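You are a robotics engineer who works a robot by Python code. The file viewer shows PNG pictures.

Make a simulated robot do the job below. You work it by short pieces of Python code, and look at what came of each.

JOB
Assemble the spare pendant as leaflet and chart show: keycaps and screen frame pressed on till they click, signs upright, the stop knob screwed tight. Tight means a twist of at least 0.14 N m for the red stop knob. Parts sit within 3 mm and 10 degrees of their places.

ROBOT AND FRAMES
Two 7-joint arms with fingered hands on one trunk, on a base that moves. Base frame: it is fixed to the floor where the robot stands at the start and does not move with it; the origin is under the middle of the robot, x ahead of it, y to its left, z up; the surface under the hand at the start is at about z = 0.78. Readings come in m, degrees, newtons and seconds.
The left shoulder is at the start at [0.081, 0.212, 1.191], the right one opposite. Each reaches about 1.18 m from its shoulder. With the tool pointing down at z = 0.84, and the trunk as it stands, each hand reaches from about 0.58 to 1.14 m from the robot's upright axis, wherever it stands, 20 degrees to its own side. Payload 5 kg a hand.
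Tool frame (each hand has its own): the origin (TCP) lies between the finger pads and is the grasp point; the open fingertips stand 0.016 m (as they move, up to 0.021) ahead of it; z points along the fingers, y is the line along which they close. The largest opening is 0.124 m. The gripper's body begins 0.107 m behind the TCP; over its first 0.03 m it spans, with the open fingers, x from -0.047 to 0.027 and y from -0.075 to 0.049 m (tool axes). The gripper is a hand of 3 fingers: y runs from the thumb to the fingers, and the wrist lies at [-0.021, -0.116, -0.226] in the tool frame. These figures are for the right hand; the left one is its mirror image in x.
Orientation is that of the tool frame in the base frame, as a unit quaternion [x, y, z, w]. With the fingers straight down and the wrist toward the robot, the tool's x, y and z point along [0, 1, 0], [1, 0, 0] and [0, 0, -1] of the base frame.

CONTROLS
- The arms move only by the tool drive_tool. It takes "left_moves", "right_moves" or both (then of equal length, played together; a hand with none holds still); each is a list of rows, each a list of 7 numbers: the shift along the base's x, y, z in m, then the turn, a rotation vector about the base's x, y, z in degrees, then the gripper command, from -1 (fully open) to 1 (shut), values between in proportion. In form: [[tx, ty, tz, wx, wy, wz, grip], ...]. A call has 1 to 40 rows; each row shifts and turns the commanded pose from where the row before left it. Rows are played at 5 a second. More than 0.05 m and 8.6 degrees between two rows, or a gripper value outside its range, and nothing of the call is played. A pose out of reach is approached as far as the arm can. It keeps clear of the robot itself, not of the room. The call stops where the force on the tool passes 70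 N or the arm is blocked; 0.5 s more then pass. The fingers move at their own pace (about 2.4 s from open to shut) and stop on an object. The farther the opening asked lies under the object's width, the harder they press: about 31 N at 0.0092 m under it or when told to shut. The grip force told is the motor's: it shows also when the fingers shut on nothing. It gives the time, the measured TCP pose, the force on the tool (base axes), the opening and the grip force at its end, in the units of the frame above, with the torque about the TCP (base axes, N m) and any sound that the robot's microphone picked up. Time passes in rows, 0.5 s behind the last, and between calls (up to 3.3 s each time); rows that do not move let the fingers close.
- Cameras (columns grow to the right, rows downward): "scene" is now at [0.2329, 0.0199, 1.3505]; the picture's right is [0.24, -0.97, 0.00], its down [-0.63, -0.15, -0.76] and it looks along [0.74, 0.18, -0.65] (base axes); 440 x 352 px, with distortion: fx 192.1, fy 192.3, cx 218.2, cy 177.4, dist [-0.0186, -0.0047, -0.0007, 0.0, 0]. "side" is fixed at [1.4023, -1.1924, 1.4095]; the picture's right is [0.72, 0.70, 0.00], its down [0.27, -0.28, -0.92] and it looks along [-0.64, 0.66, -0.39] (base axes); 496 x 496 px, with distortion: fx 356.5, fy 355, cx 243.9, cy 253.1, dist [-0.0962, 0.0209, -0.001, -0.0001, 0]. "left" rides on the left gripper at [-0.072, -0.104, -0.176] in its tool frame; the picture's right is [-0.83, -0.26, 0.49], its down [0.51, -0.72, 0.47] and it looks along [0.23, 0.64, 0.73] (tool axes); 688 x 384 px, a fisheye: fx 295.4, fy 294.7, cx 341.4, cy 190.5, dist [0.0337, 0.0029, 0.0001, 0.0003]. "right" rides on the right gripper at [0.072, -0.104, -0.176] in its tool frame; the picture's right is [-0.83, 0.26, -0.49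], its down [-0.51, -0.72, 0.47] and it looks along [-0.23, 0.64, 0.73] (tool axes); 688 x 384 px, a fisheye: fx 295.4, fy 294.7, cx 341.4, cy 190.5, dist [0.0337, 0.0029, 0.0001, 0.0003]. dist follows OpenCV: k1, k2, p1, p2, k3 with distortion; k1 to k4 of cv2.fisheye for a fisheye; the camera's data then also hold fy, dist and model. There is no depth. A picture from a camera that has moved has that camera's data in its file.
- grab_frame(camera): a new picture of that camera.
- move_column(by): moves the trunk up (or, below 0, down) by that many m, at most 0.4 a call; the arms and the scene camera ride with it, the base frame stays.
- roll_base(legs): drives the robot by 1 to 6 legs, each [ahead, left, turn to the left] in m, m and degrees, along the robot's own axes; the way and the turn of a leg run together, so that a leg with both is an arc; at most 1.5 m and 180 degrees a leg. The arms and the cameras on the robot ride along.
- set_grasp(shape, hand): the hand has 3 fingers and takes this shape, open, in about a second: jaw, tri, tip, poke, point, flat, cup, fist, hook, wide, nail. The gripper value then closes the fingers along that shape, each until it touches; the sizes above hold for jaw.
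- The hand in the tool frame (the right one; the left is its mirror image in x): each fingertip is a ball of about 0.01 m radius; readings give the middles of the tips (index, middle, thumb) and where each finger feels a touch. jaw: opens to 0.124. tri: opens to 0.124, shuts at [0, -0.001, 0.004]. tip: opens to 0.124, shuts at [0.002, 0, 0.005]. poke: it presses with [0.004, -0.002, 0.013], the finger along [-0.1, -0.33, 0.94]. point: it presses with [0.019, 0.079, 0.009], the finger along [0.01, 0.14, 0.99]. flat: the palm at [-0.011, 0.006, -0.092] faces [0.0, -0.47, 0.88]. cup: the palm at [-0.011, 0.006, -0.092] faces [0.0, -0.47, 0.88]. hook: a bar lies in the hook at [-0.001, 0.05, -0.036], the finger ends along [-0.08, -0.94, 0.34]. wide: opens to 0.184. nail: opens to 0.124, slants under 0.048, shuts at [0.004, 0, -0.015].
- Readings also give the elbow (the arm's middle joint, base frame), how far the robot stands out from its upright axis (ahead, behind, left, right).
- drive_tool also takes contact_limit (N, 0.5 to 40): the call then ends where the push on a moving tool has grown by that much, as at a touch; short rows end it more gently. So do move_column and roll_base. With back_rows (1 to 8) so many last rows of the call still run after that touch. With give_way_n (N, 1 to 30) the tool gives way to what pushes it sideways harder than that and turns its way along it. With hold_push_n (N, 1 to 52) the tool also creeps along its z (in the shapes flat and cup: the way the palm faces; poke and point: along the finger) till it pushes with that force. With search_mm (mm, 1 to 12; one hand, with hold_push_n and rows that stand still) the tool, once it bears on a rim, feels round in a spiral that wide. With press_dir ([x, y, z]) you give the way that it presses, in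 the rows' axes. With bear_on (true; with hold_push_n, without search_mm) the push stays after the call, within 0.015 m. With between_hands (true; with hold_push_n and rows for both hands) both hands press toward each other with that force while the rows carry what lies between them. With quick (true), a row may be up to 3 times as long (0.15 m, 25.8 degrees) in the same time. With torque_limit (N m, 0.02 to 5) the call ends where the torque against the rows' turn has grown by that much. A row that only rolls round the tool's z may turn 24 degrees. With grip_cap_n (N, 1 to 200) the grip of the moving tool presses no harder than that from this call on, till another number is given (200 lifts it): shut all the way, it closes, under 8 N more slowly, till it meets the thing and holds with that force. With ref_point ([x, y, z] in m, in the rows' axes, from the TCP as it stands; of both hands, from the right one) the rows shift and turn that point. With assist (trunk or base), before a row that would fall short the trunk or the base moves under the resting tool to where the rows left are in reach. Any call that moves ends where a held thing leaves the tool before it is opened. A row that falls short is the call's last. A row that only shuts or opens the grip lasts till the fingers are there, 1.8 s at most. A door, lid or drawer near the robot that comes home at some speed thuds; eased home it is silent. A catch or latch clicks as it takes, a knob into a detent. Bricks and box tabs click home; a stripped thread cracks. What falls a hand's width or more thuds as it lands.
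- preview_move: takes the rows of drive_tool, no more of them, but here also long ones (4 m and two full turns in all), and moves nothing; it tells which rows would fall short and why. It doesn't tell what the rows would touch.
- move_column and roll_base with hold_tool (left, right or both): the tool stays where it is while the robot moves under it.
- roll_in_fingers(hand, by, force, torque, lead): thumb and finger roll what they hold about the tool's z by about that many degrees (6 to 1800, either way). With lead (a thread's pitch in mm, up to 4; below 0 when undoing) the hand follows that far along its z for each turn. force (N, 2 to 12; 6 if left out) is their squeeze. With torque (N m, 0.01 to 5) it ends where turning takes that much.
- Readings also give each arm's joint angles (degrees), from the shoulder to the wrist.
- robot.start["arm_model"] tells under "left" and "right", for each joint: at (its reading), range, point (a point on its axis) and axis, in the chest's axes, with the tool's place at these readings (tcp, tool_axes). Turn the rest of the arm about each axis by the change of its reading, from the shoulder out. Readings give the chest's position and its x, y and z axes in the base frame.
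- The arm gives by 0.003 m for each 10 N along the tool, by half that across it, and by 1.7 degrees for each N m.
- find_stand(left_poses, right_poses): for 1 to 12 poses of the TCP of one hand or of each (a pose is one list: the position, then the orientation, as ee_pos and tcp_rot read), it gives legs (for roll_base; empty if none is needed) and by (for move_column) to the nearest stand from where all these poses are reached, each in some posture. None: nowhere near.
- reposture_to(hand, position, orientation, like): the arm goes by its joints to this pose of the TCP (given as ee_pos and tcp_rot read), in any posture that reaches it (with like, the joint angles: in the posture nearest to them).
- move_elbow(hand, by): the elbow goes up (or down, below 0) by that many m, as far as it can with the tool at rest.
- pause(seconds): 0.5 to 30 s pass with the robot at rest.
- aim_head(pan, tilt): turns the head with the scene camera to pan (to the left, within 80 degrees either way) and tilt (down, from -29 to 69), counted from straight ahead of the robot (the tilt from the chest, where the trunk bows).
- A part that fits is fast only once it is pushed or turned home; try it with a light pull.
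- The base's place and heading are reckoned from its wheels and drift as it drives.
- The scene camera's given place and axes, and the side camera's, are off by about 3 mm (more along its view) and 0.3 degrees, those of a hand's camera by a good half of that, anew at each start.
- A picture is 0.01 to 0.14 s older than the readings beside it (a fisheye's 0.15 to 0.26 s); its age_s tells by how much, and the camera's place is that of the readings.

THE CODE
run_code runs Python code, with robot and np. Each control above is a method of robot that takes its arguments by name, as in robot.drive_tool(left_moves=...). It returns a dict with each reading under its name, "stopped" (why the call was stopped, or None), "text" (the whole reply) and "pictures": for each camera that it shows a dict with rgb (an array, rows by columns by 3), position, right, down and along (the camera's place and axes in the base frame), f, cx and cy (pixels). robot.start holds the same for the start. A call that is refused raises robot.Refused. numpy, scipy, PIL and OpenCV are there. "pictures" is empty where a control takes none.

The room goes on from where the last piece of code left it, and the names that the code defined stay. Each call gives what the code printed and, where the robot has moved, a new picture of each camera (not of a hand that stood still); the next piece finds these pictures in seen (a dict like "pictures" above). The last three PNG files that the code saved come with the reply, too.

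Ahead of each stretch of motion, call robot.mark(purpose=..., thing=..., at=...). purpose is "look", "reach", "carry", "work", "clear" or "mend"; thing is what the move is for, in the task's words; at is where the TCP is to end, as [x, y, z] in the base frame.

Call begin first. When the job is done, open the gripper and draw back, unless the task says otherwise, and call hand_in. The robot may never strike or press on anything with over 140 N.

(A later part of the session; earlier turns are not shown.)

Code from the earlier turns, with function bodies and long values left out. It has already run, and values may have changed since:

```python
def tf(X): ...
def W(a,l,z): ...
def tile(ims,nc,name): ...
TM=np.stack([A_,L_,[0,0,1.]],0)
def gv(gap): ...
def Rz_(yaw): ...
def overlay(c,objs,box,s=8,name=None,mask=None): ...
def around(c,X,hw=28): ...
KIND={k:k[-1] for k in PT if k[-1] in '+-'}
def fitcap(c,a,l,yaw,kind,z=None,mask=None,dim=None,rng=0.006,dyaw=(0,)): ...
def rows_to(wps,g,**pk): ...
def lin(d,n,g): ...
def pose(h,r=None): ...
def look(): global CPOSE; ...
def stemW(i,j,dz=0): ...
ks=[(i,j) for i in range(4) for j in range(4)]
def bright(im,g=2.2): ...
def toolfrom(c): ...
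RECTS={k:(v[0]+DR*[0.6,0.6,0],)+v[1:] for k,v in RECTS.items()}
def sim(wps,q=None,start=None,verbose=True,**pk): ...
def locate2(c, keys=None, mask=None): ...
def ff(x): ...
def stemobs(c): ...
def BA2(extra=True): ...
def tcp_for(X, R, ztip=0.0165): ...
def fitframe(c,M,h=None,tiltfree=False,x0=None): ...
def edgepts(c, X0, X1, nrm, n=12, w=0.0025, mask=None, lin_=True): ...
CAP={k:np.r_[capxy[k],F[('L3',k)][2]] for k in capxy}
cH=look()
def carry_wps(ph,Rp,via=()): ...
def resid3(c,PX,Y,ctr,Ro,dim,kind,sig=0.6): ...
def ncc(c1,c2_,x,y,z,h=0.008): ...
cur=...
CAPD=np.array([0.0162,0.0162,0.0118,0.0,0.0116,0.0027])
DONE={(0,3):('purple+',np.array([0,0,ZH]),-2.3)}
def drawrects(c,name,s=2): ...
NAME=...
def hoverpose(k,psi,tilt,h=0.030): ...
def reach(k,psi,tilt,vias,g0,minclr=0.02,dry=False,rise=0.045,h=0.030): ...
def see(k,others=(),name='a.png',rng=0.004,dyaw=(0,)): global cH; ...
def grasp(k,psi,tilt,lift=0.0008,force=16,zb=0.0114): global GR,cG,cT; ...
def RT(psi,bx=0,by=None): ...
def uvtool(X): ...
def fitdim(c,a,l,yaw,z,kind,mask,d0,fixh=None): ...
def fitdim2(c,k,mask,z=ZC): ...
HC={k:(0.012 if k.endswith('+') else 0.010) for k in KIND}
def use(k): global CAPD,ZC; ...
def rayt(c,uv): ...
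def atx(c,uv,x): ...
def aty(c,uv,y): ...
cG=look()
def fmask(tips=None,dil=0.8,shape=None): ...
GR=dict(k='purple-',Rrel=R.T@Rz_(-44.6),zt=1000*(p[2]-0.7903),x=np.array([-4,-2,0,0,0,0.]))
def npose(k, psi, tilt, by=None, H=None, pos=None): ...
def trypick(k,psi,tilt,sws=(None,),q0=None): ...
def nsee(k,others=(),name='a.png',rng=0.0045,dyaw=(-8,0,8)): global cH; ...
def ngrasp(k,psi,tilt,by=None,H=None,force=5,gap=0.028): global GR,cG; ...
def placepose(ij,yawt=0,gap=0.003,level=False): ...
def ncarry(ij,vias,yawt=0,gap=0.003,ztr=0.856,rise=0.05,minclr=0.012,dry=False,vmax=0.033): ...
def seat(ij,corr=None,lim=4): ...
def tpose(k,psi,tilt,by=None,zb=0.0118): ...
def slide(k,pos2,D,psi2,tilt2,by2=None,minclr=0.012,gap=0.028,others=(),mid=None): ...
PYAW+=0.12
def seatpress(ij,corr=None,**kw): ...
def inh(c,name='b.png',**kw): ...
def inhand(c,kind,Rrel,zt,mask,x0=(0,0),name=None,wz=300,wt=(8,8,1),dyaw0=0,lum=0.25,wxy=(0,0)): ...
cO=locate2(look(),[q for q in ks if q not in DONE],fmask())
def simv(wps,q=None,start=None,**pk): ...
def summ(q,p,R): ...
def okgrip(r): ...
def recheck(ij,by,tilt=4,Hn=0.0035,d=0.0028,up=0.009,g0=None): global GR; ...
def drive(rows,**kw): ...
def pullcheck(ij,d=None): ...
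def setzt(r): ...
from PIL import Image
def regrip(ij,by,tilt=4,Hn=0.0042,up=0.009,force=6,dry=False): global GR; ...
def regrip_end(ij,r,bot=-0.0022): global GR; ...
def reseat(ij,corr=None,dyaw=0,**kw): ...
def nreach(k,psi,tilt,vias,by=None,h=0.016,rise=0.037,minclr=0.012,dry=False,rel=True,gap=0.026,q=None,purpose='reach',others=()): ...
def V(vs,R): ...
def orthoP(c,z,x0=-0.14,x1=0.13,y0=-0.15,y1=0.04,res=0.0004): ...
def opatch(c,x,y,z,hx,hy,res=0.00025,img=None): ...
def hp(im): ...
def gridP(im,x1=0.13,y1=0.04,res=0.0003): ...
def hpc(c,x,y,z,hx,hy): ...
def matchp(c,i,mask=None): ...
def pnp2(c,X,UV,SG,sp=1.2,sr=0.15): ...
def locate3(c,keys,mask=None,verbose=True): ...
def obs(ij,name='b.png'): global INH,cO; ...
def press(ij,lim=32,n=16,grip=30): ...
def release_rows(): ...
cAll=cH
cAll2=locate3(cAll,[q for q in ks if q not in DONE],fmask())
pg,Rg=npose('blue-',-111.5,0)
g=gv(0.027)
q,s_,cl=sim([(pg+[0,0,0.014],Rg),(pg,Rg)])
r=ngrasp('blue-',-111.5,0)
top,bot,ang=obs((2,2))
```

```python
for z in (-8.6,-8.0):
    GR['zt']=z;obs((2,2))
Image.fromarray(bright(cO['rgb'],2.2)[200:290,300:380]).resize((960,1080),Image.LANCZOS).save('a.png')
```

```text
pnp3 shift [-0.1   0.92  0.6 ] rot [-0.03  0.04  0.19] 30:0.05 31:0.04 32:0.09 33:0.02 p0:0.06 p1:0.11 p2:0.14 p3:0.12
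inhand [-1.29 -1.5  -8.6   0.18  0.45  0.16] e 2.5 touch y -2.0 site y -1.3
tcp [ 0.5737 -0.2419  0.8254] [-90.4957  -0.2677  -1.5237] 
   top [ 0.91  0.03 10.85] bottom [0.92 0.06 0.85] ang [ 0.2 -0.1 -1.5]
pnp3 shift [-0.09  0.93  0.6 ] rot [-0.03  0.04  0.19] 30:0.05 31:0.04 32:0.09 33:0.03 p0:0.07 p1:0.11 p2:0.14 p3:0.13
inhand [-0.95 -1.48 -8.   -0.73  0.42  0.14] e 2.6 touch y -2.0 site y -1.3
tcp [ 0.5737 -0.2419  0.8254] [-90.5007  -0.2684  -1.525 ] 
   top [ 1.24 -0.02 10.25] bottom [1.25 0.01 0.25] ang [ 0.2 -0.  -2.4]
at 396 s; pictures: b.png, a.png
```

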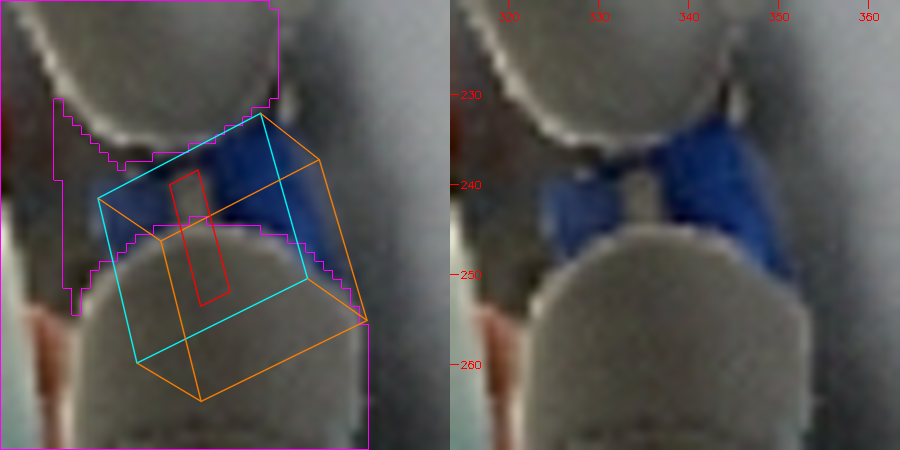

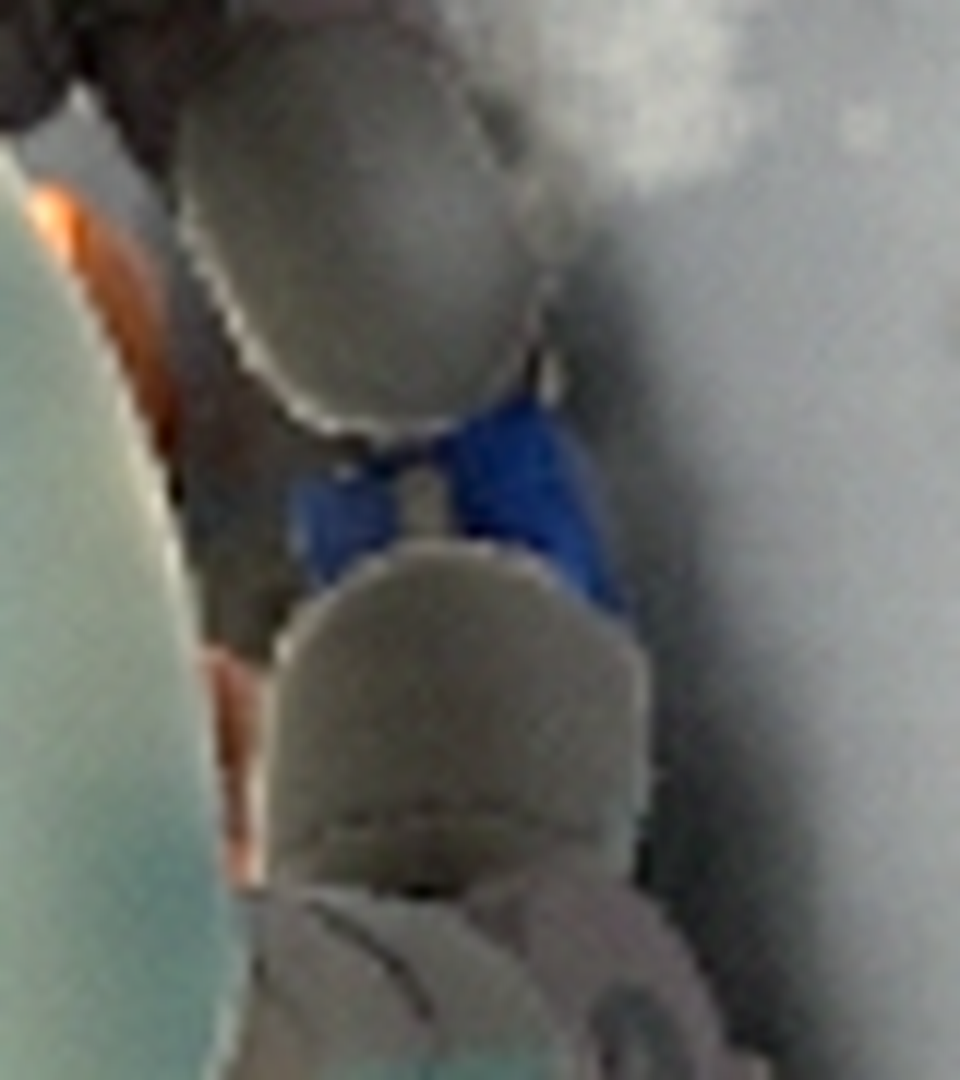

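```python
GR['zt']=-8.2
reseat((2,2),(1.35,-0.1))
```

```text
t 398.2 stop: stopped in row 10 (left hand): the force on the tool changed by as much as was asked; the commanded pose now lies on the row's line, as far along as the tool got | tcp [ 0.5718 -0.243   0.8223] psi -90.6 tilt y -0.3 x -1.2 F [0.8374 1.0142 1.3   ] T [-0.02, -0.01, -0.01] gap 0.0082 grip 5.0
   q [ 42.9  88.8 -74.7 124.5  99.2 -24.1 -57.4] sw 117 armclr 0.084 handclr 0.067 tips [[-0.0056, 0.0131, -0.0142], [0.0123, -0.0033, -0.0683], [-0.0028, -0.0178, -0.0163]]
   >> left_touch : [[-0.0034, 0.0062, -0.0063], None, [0.0009, -0.0111, -0.0062]]
   >> left joints allow a turn about the tool's z of : [180.0, -10.0]
   >> stopped in row 10 (left hand) : the force on the tool changed by as much as was asked; the commanded pose now lies on the row's line, as far along as the tool got
pnp3 shift [ 0.22 -0.25  0.33] rot [-0.02  0.03  0.15] 30:0.04 31:0.25 32:0.07 33:0.02 p0:0.10 p1:0.22 p2:0.02 p3:0.09
inhand [-1.08 -1.48 -8.2   0.79  0.41  0.07] e 3.0 touch y -2.5 site y -1.3
tcp [ 0.5725 -0.2422  0.8218] [-90.4792  -0.2446  -1.4925] 
   top [-0.03 -0.36  6.85] bottom [-0.02 -0.34 -3.15] ang [ 0.1 -0.  -0.9]
t 401.1 stop: stopped in row 12 (left hand): the force on the tool changed by as much as was asked; the commanded pose now lies on the row's line, as far along as the tool got | tcp [ 0.5733 -0.2421  0.8198] psi -90.3 tilt y -0.1 x -1.4 F [0.2874 1.4586 3.8   ] T [0.01, 0.07, 0.07] gap 0.0067 grip 30.0
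   q [ 42.5  88.7 -74.4 124.4  98.8 -23.9 -56.8] sw 117 armclr 0.084 handclr 0.069 tips [[-0.0069, 0.0134, -0.013], [0.0125, -0.0027, -0.0706], [-0.0038, -0.0174, -0.0165]]
   >> left_touch : [[-0.0022, 0.0059, -0.0062], None, [-0.0002, -0.0113, -0.0055]]
   >> left joints allow a turn about the tool's z of : [180.0, -10.0]
   >> heard : snap
   >> stopped in row 12 (left hand) : the force on the tool changed by as much as was asked; the commanded pose now lies on the row's line, as far along as the tool got
!!!! HEARD snap
torque table [0.04 0.06 0.07]
pnp3 shift [0.94 0.99 2.28] rot [-0.05  0.    0.25] 30:0.05 31:0.07 32:0.15 33:0.05 p0:0.12 p1:0.16 p2:0.14 p3:0.01
inhand [-1.84 -1.21 -8.2   1.44 -0.04  0.01] e 2.4 touch y -2.7 site y -1.0
tcp [ 0.5733 -0.2418  0.8207] [-90.0714  -0.1254  -1.4145] 
   top [-0.01 -0.24  5.81] bottom [-0.06 -0.21 -4.19] ang [0.2 0.3 0.2]
SNAPPED blue- [-0.5, 1.4, 3.8]
at 401 s; pictures: scene, left, side, b.png
```

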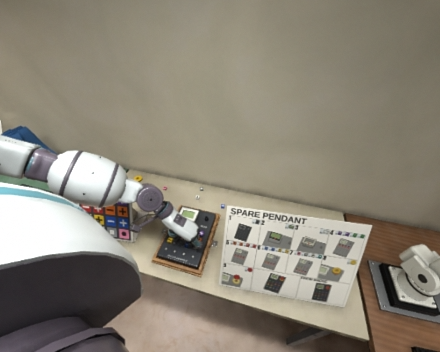

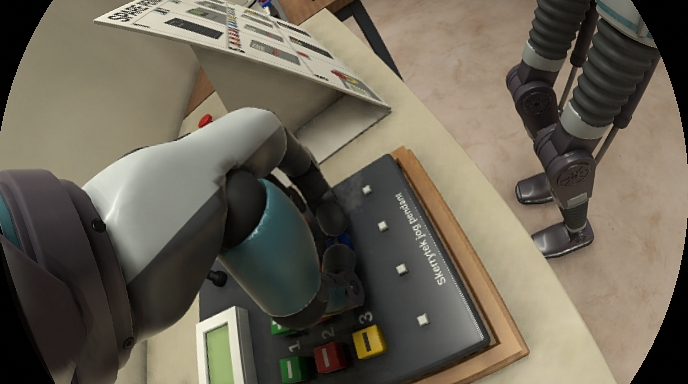

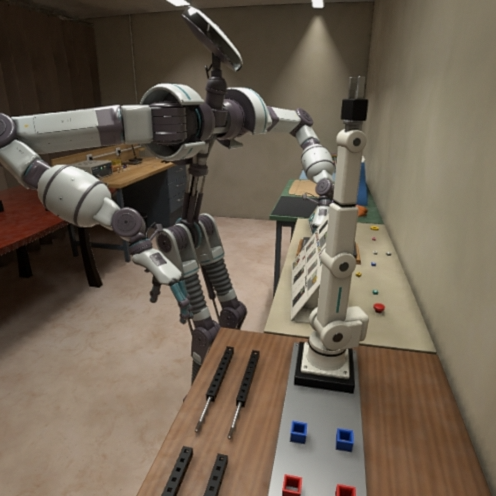

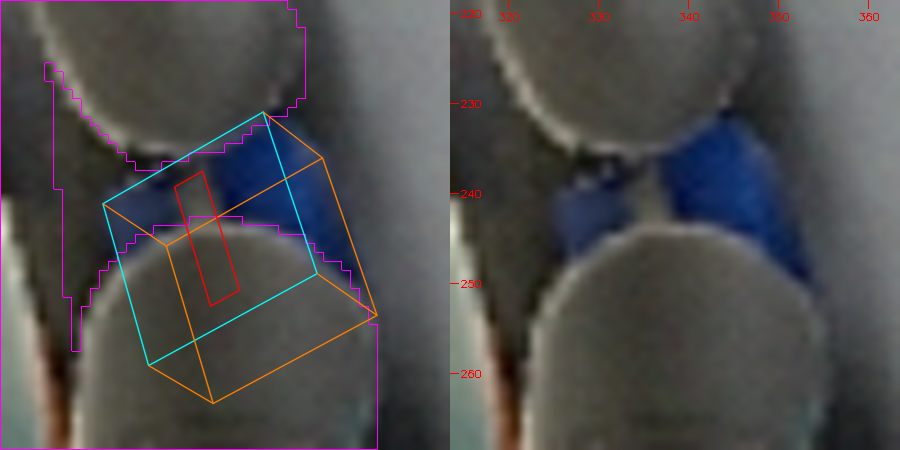

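```python
def ztouch():
    t=cur['left_touch']
    if t[0] is None or t[2] is None: return
    m=500*(t[0][2]+t[2][2]);GR['zt']=float(np.clip(m-2.0,-10.3,-8.2));print('zt from touch',GR['zt'])
VY=[(W(0.69,-0.28,0.866),RT(-97,0)),(W(0.775,-0.36,0.86),RT(-112,0))]
nreach('yellow+',-122,0,VY,by=-2,dry=True)
nreach('blue+',-83,0,[(W(0.70,-0.27,0.868),RT(-87,0)),(W(0.78,-0.30,0.864),RT(-85,0))],by=-2,dry=True)
print(RECTS)
```

```text
rows 13 arm 0.043(wall,row 8) hand 0.025(leafb,row 12) jointmargin 17(j4) maxdq 6 min|q6| 25 sw_end 83 qend [ 60.  52. -69.  92. 103. -63. -78.]
rows 2 arm 0.048(wall,row 0) hand 0.022(leafb,row 1) jointmargin 52(j6) maxdq 1 min|q6| 63 sw_end 83 qend [ 59.  52. -69.  90. 103. -63. -79.]
rows 11 arm 0.038(chart,row 10) hand 0.062(leaf,row 1) jointmargin 17(j4) maxdq 5 min|q6| 25 sw_end 93 qend [ 54.  65. -66.  94. 102. -41. -55.]
rows 2 arm 0.028(chart,row 1) hand 0.069(wall,row 0) jointmargin 51(j4) maxdq 1 min|q6| 40 sw_end 93 qend [ 54.  64. -66.  92. 102. -40. -56.]
{'leaf': (array([ 0.6349, -0.376 ,  1.045 ]), array([ 0.0969, -0.9953,  0.    ]), array([-0.4837, -0.0471, -0.874 ]), np.float64(0.4229917256873945), np.float64(0.30321023019702964)), 'leafb': (array([ 0.6399, -0.457 ,  1.    ]), array([ 0.1146, -0.9934,  0.    ]), array([ 0.165 ,  0.019 , -0.9861]), np.float64(0.26172504656604795), np.float64(0.22309992524054273)), 'chart': (array([0.6679, 0.002 , 0.987 ]), array([-0.126,  0.992,  0.   ]), array([-0.4958, -0.063 , -0.8661]), np.float64(0.24596137908216403), np.float64(0.23899412035261206)), 'chartb': (array([0.6549, 0.043 , 0.96  ]), array([-0.1544,  0.988 ,  0.    ]), array([ 0.2006,  0.0313, -0.9792]), np.float64(0.1619413474070165), np.float64(0.18382982400707154))}
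at 401 s; pictures: none, as the robot has not moved
```

```python
nreach('yellow+',-122,0,VY,by=-2)
```

```text
rows 13 arm 0.043(wall,row 8) hand 0.025(leafb,row 12) jointmargin 17(j4) maxdq 6 min|q6| 25 sw_end 83 qend [ 60.  52. -69.  92. 103. -63. -78.]
rows 2 arm 0.048(wall,row 0) hand 0.022(leafb,row 1) jointmargin 52(j6) maxdq 1 min|q6| 63 sw_end 83 qend [ 59.  52. -69.  90. 103. -63. -79.]
t 406.0 stop: None | tcp [ 0.7476 -0.4353  0.8002] psi -122.3 tilt y -0.2 x -2.3 F [0.2395 0.2065 1.3   ] T [0.03, 0.02, 0.0] gap 0.0249 grip 0.0
   q [ 60.   52.4 -68.3  92.  103.3 -63.7 -78.3] sw 82 armclr 0.047 handclr 0.025 tips [[-0.0036, 0.0231, -0.014], [0.0119, -0.0035, -0.0565], [-0.0031, -0.0243, -0.0162]]
   >> left joints allow a turn about the tool's z of : [130.0, -170.0]
yellow+ [  0.7468  -0.4341 -31.8263  11.4757] was [  0.7473  -0.4321 -32.0792] tool [-2.6 -1.5  6.8]
at 406 s; pictures: scene, left, side, a.png
```

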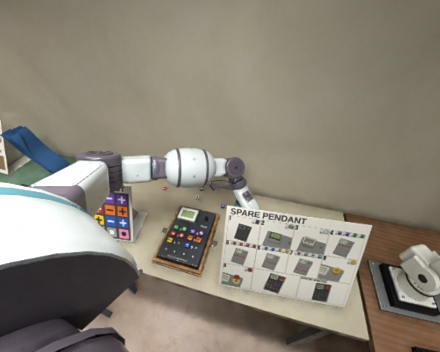

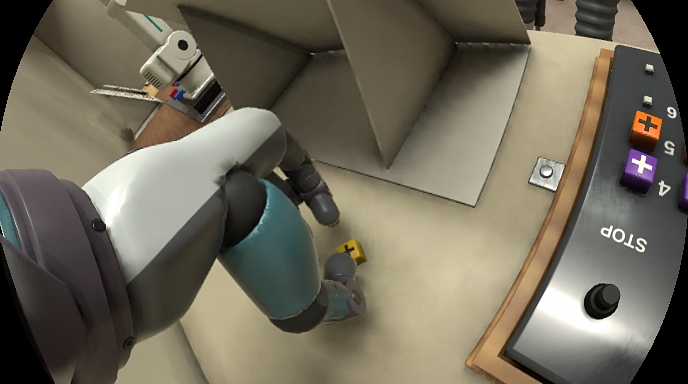

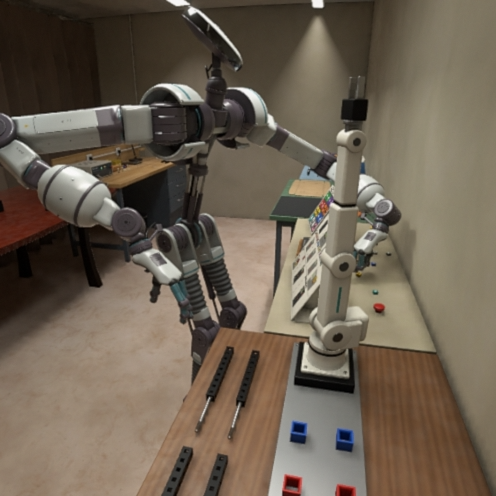

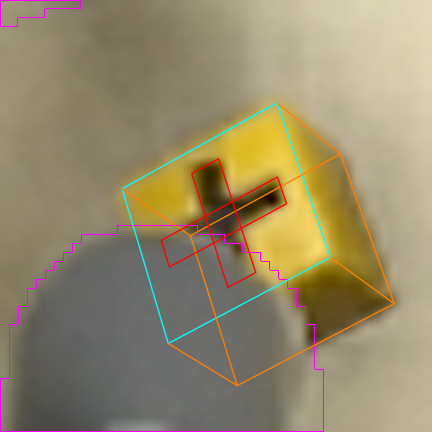

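```python
cS1=cH
r=ngrasp('yellow+',-122,0,by=-2,H=0.0046)
print(okgrip(r));setzt(r)
```

```text
t 408.9 stop: None | tcp [ 0.7456 -0.4362  0.7815] psi -121.8 tilt y 0.1 x -1.9 F [ 1.3727 -0.2362  1.9   ] T [0.02, -0.02, -0.03] gap 0.009 grip 5.4
   q [ 58.7  51.8 -68.5  91.2 102.2 -62.3 -78.8] sw 83 armclr 0.052 handclr 0.020 tips [[-0.0057, 0.0128, -0.0141], [0.0118, -0.0051, -0.0664], [-0.0031, -0.0188, -0.0168]]
   >> left_mean force : [0.23, -0.02, 0.43]
   >> left_touch : [[-0.0034, 0.0062, -0.0108], None, [-0.0032, -0.0111, -0.0125]]
   >> right_mean force : [-0.2, 0.13, -0.04]
   >> left joints allow a turn about the tool's z of : [130.0, -170.0]
expected [ -1.1  -1.2 -11. ]
inhand [ -0.94  -1.37 -10.97  -0.97  -0.6   -0.37] e 6.5 touch y -2.5 site y -2.0
True
zt -10.3
at 409 s; pictures: scene, left, side, b.png
```

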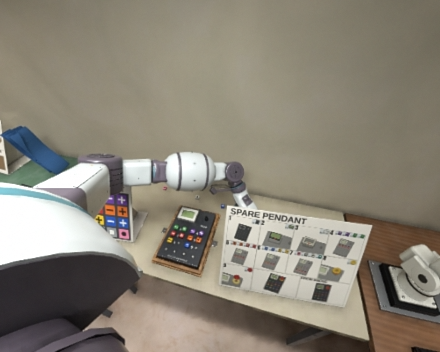

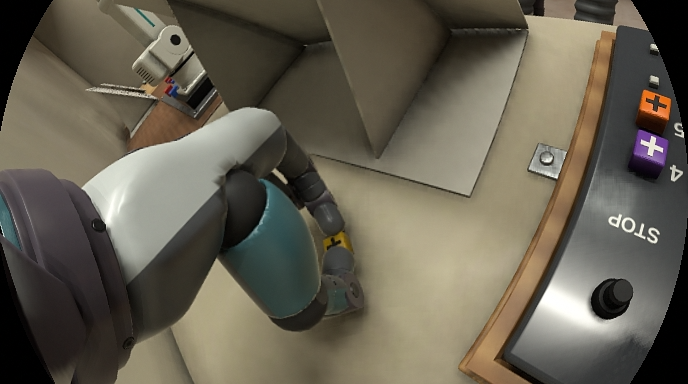

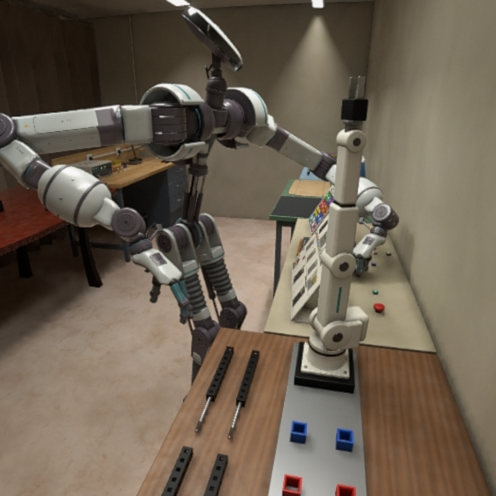

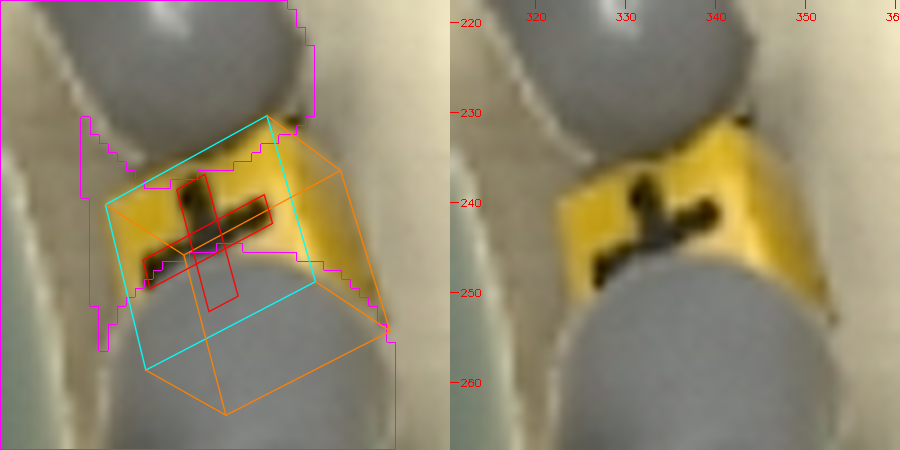

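```python
cS2=cG
ncarry((2,1),[(W(0.775,-0.36,0.862),RT(-112,0,-2)),(W(0.69,-0.27,0.866),RT(-97,0,-2))],rise=0.055)
ztouch();obs((2,1))
```

```text
rows 16 arm 0.043(wall,row 3) hand 0.024(leafb,row 0) jointmargin 18(j4) maxdq 5 min|q6| 21 sw_end 123 qend [ 40.  93. -74. 124. 111. -21. -69.]
[ 0.5723 -0.2059  0.8272] [-88.6275   0.1541  -1.9275]
t 412.7 stop: None | tcp [ 0.5716 -0.2043  0.8255] psi -89.0 tilt y 0.0 x -2.0 F [ 0.5319 -0.0842  0.3   ] T [0.01, -0.02, 0.02] gap 0.009 grip 4.6
   q [ 38.   93.  -72.2 123.5 111.8 -21.4 -70.3] sw 123 armclr 0.059 handclr 0.094 tips [[-0.0057, 0.0128, -0.0141], [0.0125, -0.004, -0.069], [-0.0031, -0.0188, -0.0168]]
   >> left_touch : [[-0.004, 0.0064, -0.0098], None, [-0.0031, -0.0109, -0.0122]]
   >> left joints allow a turn about the tool's z of : [170.0, -10.0]
pnp3 shift [0.99 0.33 2.24] rot [-0.04 -0.01  0.12] 30:0.10 31:0.13 32:0.16 33:0.00 p0:0.08 p1:0.10 p2:0.04 p3:0.06
inhand [ -0.84  -1.36 -10.3   -2.48  -0.26  -0.07] e 2.8 touch y -2.2 site y -2.0
tcp [ 0.5723 -0.2051  0.8274] [-88.8022   0.0844  -2.1013] 
   top [ 0.13  0.81 14.52] bottom [0.06 0.76 2.52] ang [-0.3  0.3 -1.7]
zt from touch -10.3
pnp3 shift [0.97 0.33 2.25] rot [-0.04 -0.01  0.12] 30:0.10 31:0.14 32:0.16 33:0.01 p0:0.08 p1:0.11 p2:0.04 p3:0.06
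inhand [ -0.84  -1.35 -10.3   -2.64  -0.23  -0.1 ] e 2.7 touch y -2.2 site y -2.0
tcp [ 0.5723 -0.2051  0.8274] [-88.7981   0.0868  -2.1017] 
   top [ 0.14  0.8  14.53] bottom [0.08 0.74 2.53] ang [-0.3  0.3 -1.8]
at 413 s; pictures: scene, left, side, b.png
```

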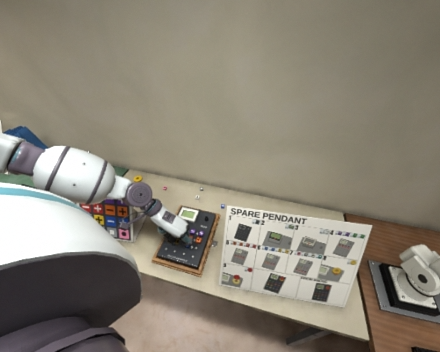

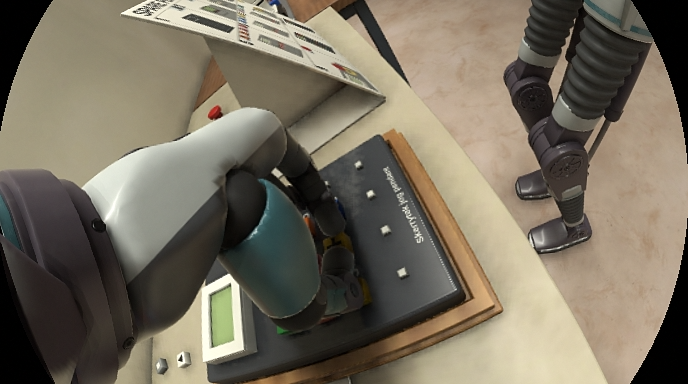

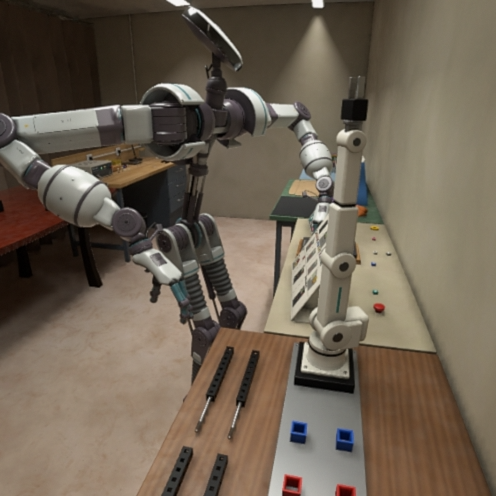

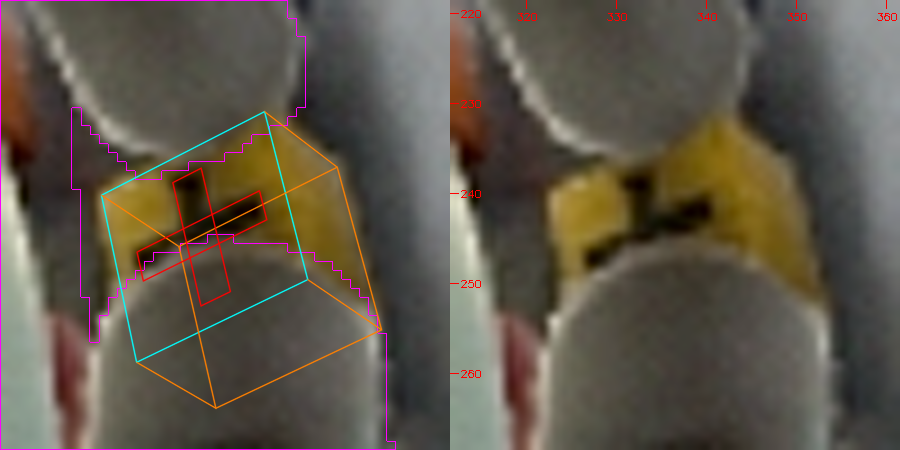

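```python
def seat(ij,corr=None,lim=4,dyaw=0,dby=0):
    top,bot,ang=INH;p,R=pose('left')
    off=(0.4*top+0.6*bot)[:2] if corr is None else np.array(corr)
    d=-Rz_(PYAW)@np.r_[off,0]/1000
    w=np.array([0,0,dyaw])+R[:,0]*dby
    arm=R@(GR['X']+[0,0,CAPD[2]]);d=d-np.cross(np.radians(w),arm)
    n=int(np.ceil((bot[2]+3.0+3.0)/0.8))
    rows=lin(d+[0,0,-0.0003],1,1);rows[0][3:6]=[float(x) for x in w]
    rows+=lin([0,0,-0.0008*n],n,1)
    r=drive(rows,contact_limit=lim)
    return obs(ij)
def seated(): 
    top,bot,ang=INH;return bot[2]<-1.7 and np.linalg.norm(bot[:2])<1.6 and abs((ang[2]+45)%90-45)<8
GR['zt']=-11.0;top,bot,ang=obs((2,1))
seat((2,1),(0.5*(top[0]+bot[0])+0.2,0.5*(top[1]+bot[1])-0.1),dyaw=1.2,dby=-0.5)
print(seated())
```

```text
pnp3 shift [0.99 0.32 2.24] rot [-0.04 -0.01  0.12] 30:0.10 31:0.13 32:0.16 33:0.01 p0:0.08 p1:0.10 p2:0.04 p3:0.07
inhand [ -1.13  -1.74 -11.    -2.44  -0.39   0.  ] e 2.6 touch y -2.2 site y -2.0
tcp [ 0.5723 -0.2051  0.8274] [-88.8018   0.085   -2.1006] 
   top [-0.16  1.19 15.19] bottom [-0.26  1.16  3.19] ang [-0.2  0.5 -1.6]
t 415.3 stop: stopped in row 10 (left hand): the force on the tool changed by as much as was asked; the commanded pose now lies on the row's line, as far along as the tool got | tcp [ 0.5713 -0.2062  0.8208] psi -87.7 tilt y 0.3 x -2.3 F [ 0.3783 -0.3419  2.8   ] T [0.04, 0.05, 0.03] gap 0.0088 grip 4.7
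   q [ 37.6  92.8 -72.4 123.4 111.6 -19.8 -69.6] sw 123 armclr 0.059 handclr 0.095 tips [[-0.0057, 0.0128, -0.0141], [0.0125, -0.004, -0.069], [-0.0029, -0.0192, -0.0159]]
   >> left_touch : [[-0.0025, 0.0059, -0.0092], None, [-0.0032, -0.0166, -0.0096]]
   >> left joints allow a turn about the tool's z of : [170.0, -10.0]
   >> stopped in row 10 (left hand) : the force on the tool changed by as much as was asked; the commanded pose now lies on the row's line, as far along as the tool got
pnp3 shift [1.16 0.11 0.11] rot [-0.04  0.01  0.19] 30:0.05 31:0.10 32:0.16 33:0.04 p0:0.09 p1:0.17 p2:0.13 p3:0.04
inhand [ -1.24  -2.18 -11.01  -1.55   0.22  -0.8 ] e 2.8 touch y -5.4 site y -2.2
tcp [ 0.5724 -0.2065  0.8217] [-87.4772   0.186   -2.3962] 
   top [-0.33  0.26  9.53] bottom [-0.27  0.   -2.46] ang [-1.3 -0.3  0.6]
True
at 415 s; pictures: scene, left, side, b.png
```

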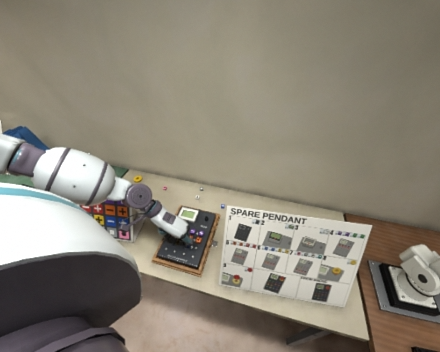

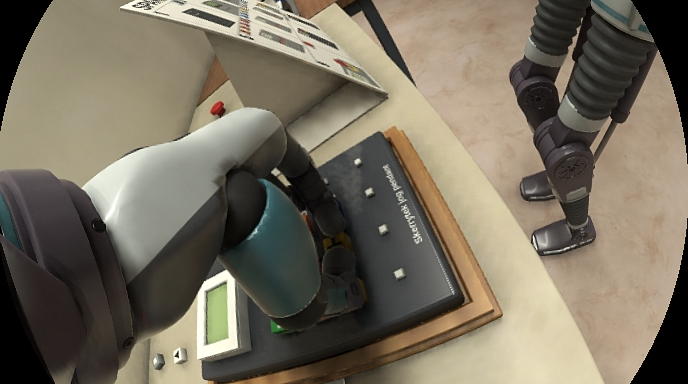

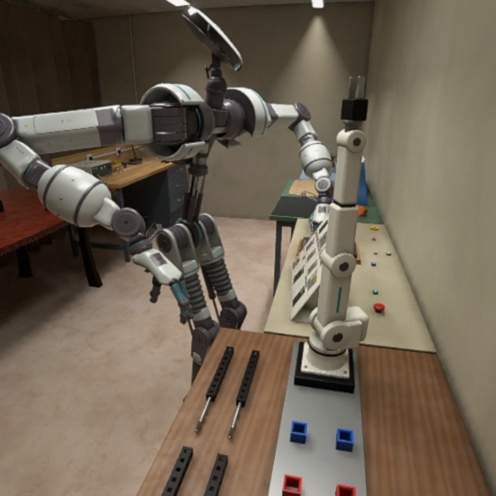

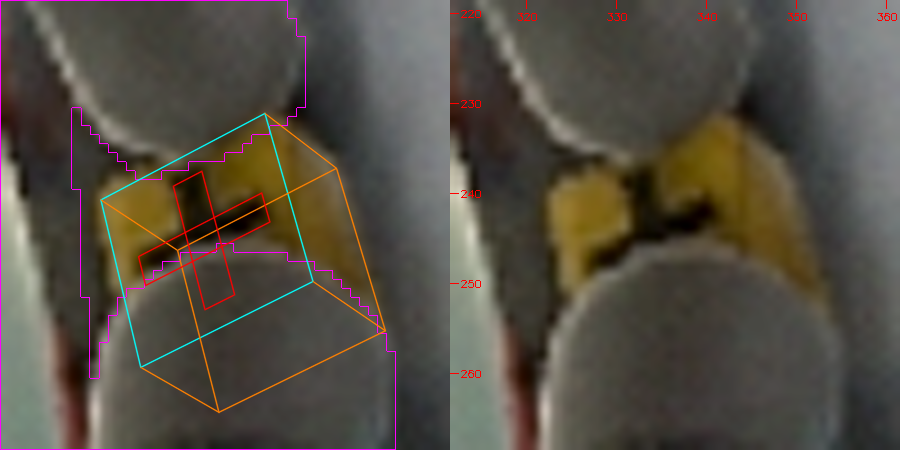

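```python
def press(ij,lim=32,n=16,grip=30,dby=0):
    p,R=pose('left');k=GR['k']
    robot.mark(purpose='work',thing=NAME[k],at=(p-[0,0,0.001]).tolist())
    rows=lin([0,0,-0.0015*n],n,1)
    if dby:
        w=R[:,0]*dby;d=-np.cross(np.radians(w),R@(GR['X']+[0,0,0.006]));rows[0]=[float(x) for x in np.r_[d+[0,0,-0.0003],w,1]]
    r=drive(rows,grip_cap_n=grip,contact_limit=lim)
    heard=r.get('heard');print('torque table',np.round(TM@np.array(r['left_wrist_torque']),2))
    top,bot,ang=obs(ij)
    if heard and 'snap' in str(heard) and 'pop' not in str(heard):
        DONE[ij]=(k,np.array([0,0,HC[k]-0.0036]),ang[2]);print('SNAPPED',k,cur['left_contact_force']);return True
    print('NO SNAP')
press((2,1),dby=1.0)
```

```text
t 418.3 stop: stopped in row 13 (left hand): the force on the tool changed by as much as was asked; the commanded pose now lies on the row's line, as far along as the tool got | tcp [ 0.5711 -0.2069  0.8204] psi -87.4 tilt y 0.2 x -1.4 F [-2.1127  1.143   4.8   ] T [-0.06, 0.01, -0.01] gap 0.0085 grip 20.0
   q [ 37.3  92.5 -71.7 123.6 107.8 -20.5 -65.6] sw 123 armclr 0.062 handclr 0.098 tips [[-0.0057, 0.0128, -0.0141], [0.0121, -0.0038, -0.0671], [-0.0024, -0.0192, -0.0159]]
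   >> left_touch : [[-0.0011, 0.0079, -0.0073], None, [-0.0007, -0.0118, -0.0093]]
   >> left joints allow a turn about the tool's z of : [170.0, -10.0]
   >> stopped in row 13 (left hand) : the force on the tool changed by as much as was asked; the commanded pose now lies on the row's line, as far along as the tool got
torque table [-0.05  0.04 -0.01]
pnp3 shift [ 0.65  0.67 -0.02] rot [0.1  0.08 0.29] 30:0.05 31:0.05 32:0.10 33:0.09 p0:0.13 p1:0.21 p2:0.08 p3:0.08
inhand [ -0.82  -1.8  -11.    -2.49  -0.13  -0.28] e 3.1 touch y -1.9 site y -2.2
tcp [ 0.5726 -0.2064  0.8209] [-87.3507   0.0766  -1.3955] 
   top [ 0.37 -0.17  8.79] bottom [ 0.33 -0.12 -3.21] ang [ 0.2  0.2 -0.2]
NO SNAP
at 418 s; pictures: scene, side, b.png
```

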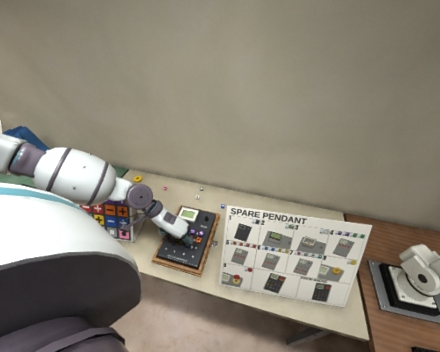

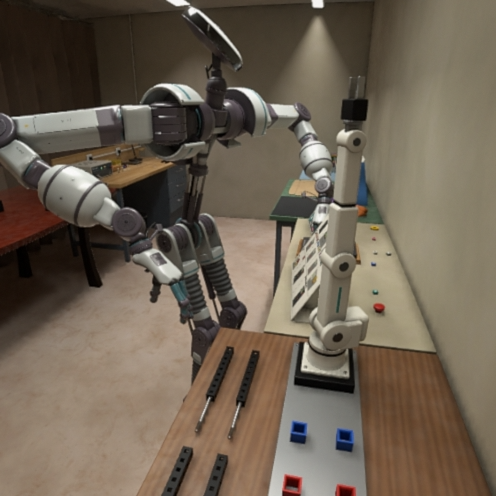

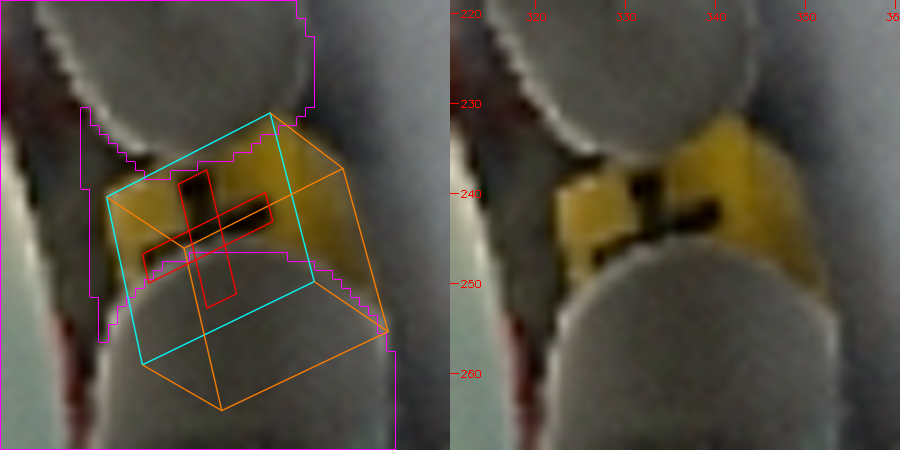

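```python
def toppress(ij,up=0.007,lim=30,dx=0.0012,n=14,dby=0):
    p,R=pose('left');k=GR['k'];g0=gv(0.016)
    robot.mark(purpose='work',thing=NAME[k],at=(p+[0,0,0.004]).tolist())
    d=R[:,0]*dx;w=R[:,0]*dby
    r=drive([[0,0,0,0,0,0,g0],[float(d[0]),float(d[1]),up,*map(float,w),g0],[0,0,0,0,0,0,1]]+lin([0,0,-0.0015*n],n,1),grip_cap_n=30,contact_limit=lim)
    heard=r.get('heard');print('torque table',np.round(TM@np.array(r['left_wrist_torque']),2))
    global cO
    cO=locate3(look(),[q for q in ks if q!=ij and q not in DONE],fmask());print(tf(toolfrom(cO)[0]))
    Image.fromarray(bright(cO['rgb'],2.0)[180:320,280:400]).resize((840,980),Image.LANCZOS).save('b.png')
    if heard and 'snap' in str(heard) and 'pop' not in str(heard):
        DONE[ij]=(k,np.array([0,0,HC[k]-0.0036]),0);print('SNAPPED',k,cur['left_contact_force']);return True
    print('NO SNAP')
toppress((2,1),up=0.008)
```

```text
t 421.9 stop: stopped in row 5 (left hand): the held thing left the tool; the commanded pose is now the measured one | tcp [ 0.5718 -0.2044  0.8258] psi -87.3 tilt y 0.2 x -1.4 F [0.5698 4.6664 1.4   ] T [0.01, -0.05, 0.0] gap 0.0023 grip 10.7
   q [ 37.3  93.2 -71.5 124.  108.4 -20.6 -65.8] sw 123 armclr 0.062 handclr 0.098 tips [[-0.0069, 0.0053, -0.0166], [0.0118, -0.004, -0.062], [-0.0024, -0.0147, -0.0181]]
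   >> left_touch : [None, None, [0.0007, -0.0066, -0.008]]
   >> left joints allow a turn about the tool's z of : [170.0, -10.0]
   >> stopped in row 5 (left hand) : the held thing left the tool; the commanded pose is now the measured one
torque table [-0.02 -0.05  0.  ]
pnp3 shift [ 0.29  0.4  -0.28] rot [ 0.03  0.03 -0.04] 30:0.07 31:0.02 32:0.10 33:0.05 p0:0.10 p1:0.02 p2:0.09 p3:0.04
[ 0.5726 -0.2038  0.8264]
NO SNAP
at 422 s; pictures: scene, left, side, b.png
```

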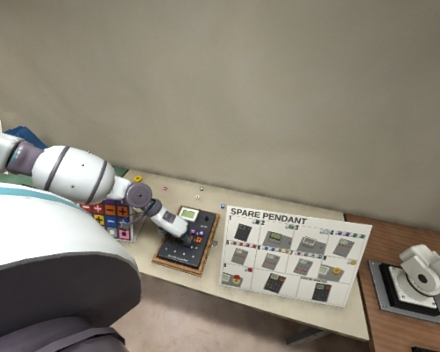

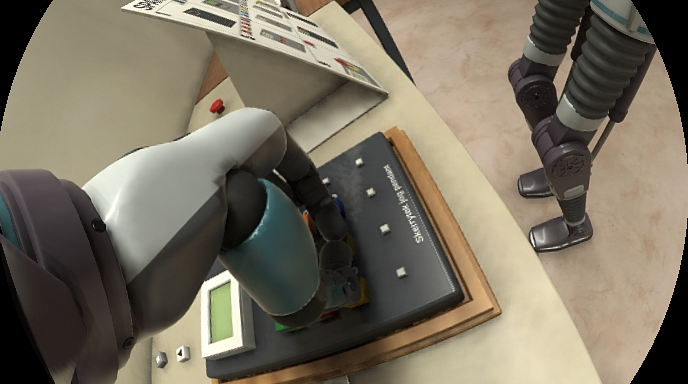

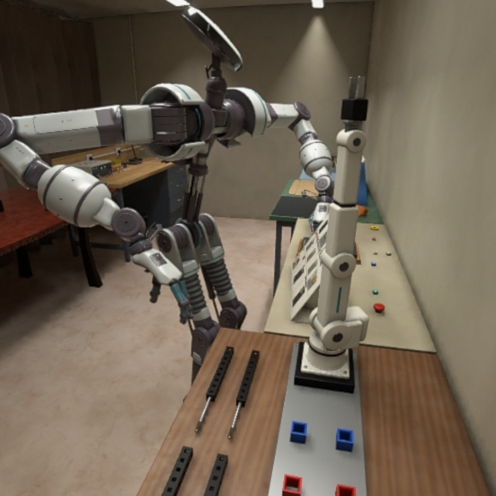

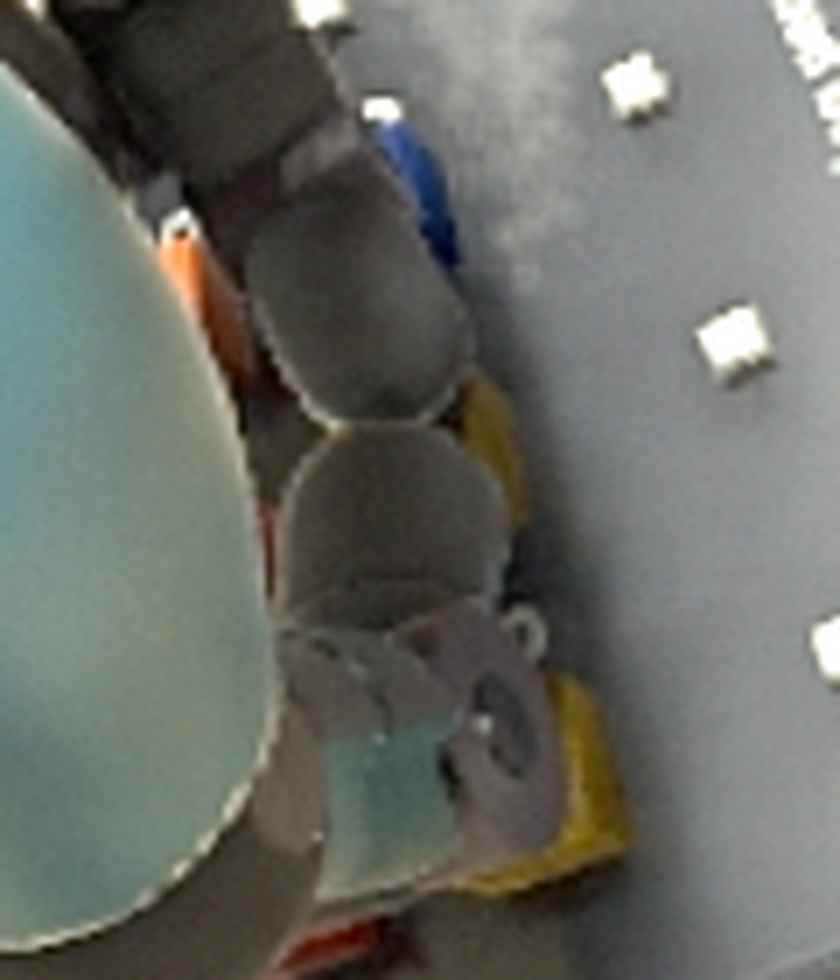

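```python
p,R=pose('left');robot.mark(purpose='mend',thing=NAME['yellow+'],at=p.tolist())
r=drive([[0,0,0,0,0,0,gv(0.022)]])
cO=locate3(look(),[q for q in ks if q[0]==3],fmask());p,R=toolfrom(cO);print(tf(p))
use('yellow+');ims=[]
for dz in (0.0088,0.010,0.012):
    X=stemW(2,1,dz);cb=dict(cO);cb['rgb']=bright(cO['rgb'],1.8)
    ims.append(overlay(cb,[(X,Rz_(PYAW),CAPD,KIND['yellow+'])],around(cO,X,24),9))
tile(ims,3,'a.png')
```

```text
t 423.4 stop: None | tcp [ 0.5719 -0.2046  0.8259] psi -87.3 tilt y 0.2 x -1.4 F [-0.446  0.033  1.1  ] T [0.0, -0.02, 0.01] gap 0.0223 grip 0.0
   q [ 37.3  93.2 -71.5 124.  108.5 -20.6 -66. ] sw 123 armclr 0.062 handclr 0.098 tips [[-0.0047, 0.0204, -0.0141], [0.0125, -0.0043, -0.0578], [-0.0033, -0.0222, -0.017]]
   >> left_mean force : [-0.93, 1.61, 0.78]
   >> right_mean force : [-0.07, 0.2, -0.32]
   >> left joints allow a turn about the tool's z of : [170.0, -10.0]
pnp3 shift [ 0.33  0.5  -0.05] rot [ 0.04  0.03 -0.03] 30:0.06 31:0.05 32:0.06 33:0.06 p0:0.12 p1:0.08 p2:0.10 p3:0.04
[ 0.5727 -0.2037  0.8267]
at 423 s; pictures: scene, left, side, a.png
```

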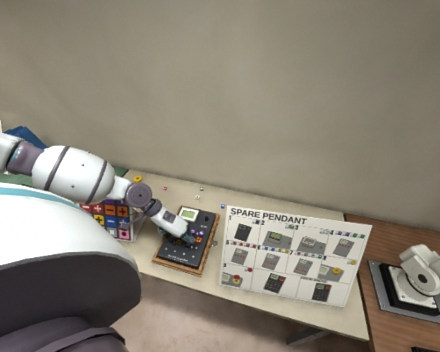

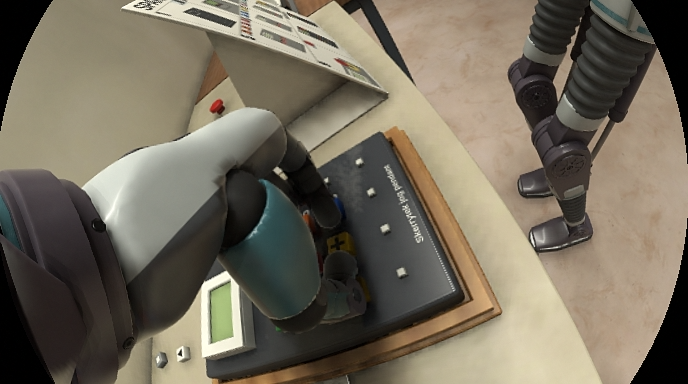

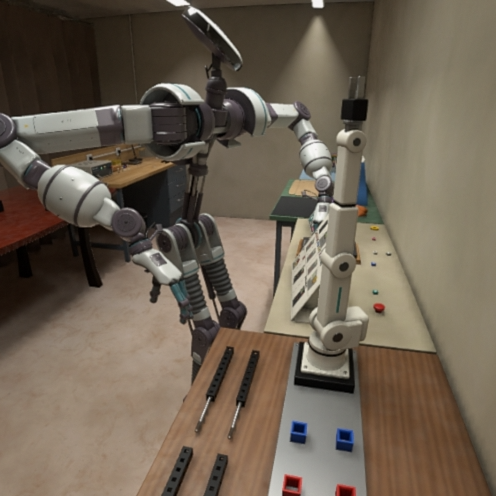

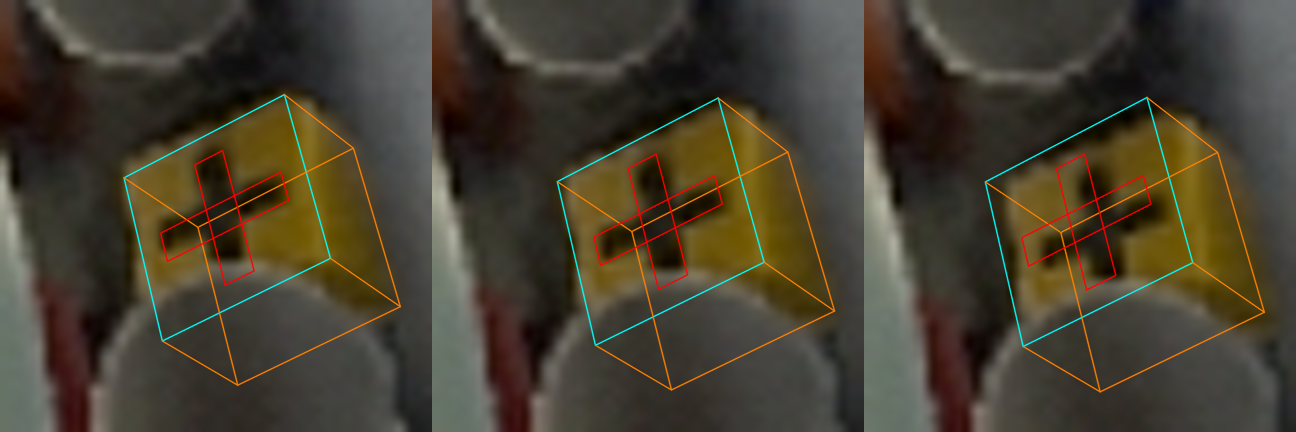

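```python
X=stemW(2,1,0.009);loc=R.T@(X-p);print(loc*1000)
d=X-R@np.array([-0.0028,-0.0015,-0.0018])-p;print(tf(d)*1000)
robot.mark(purpose='work',thing=NAME['yellow+'],at=(p+d-[0,0,0.005]).tolist())
r=drive([[*map(float,d),0,0,0,gv(0.022)],[0,0,0,0,0,0,1],[0,0,0,0,0,0,1]],grip_cap_n=30)
cO=locate3(look(),[q for q in ks if q[0]==3],fmask());p,R=toolfrom(cO);print(tf(p),1000*R.T@(X-p))
Image.fromarray(bright(cO['rgb'],2.0)[180:320,280:400]).resize((840,980),Image.LANCZOS).save('b.png')
```

```text
[-1.3821  0.4833 -5.4376]
[ 1.4892 -1.8366  3.6858]
t 425.3 stop: None | tcp [ 0.5725 -0.208   0.8298] psi -87.3 tilt y 0.2 x -1.4 F [-0.4278 -0.3271  0.5   ] T [-0.02, -0.04, 0.02] gap 0.0 grip 30.1
   q [ 37.4  93.2 -71.2 124.3 107.6 -20.9 -64.7] sw 123 armclr 0.064 handclr 0.100 tips [[-0.0073, 0.0052, -0.0135], [0.0131, -0.0046, -0.0591], [-0.0035, -0.0095, -0.0171]]
   >> left_mean force : [0.06, 0.19, -0.12]
   >> right_mean force : [-0.13, 0.16, 0.13]
   >> left joints allow a turn about the tool's z of : [170.0, -10.0]
pnp3 shift [-0.57  1.09  0.23] rot [0.04 0.05 0.03] 30:0.06 31:0.04 32:0.07 33:0.05 p0:0.09 p1:0.14 p2:0.04 p3:0.07
[ 0.5736 -0.2067  0.8294] [-2.1482 -2.5457 -2.7597]
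at 425 s; pictures: scene, left, side, b.png
```

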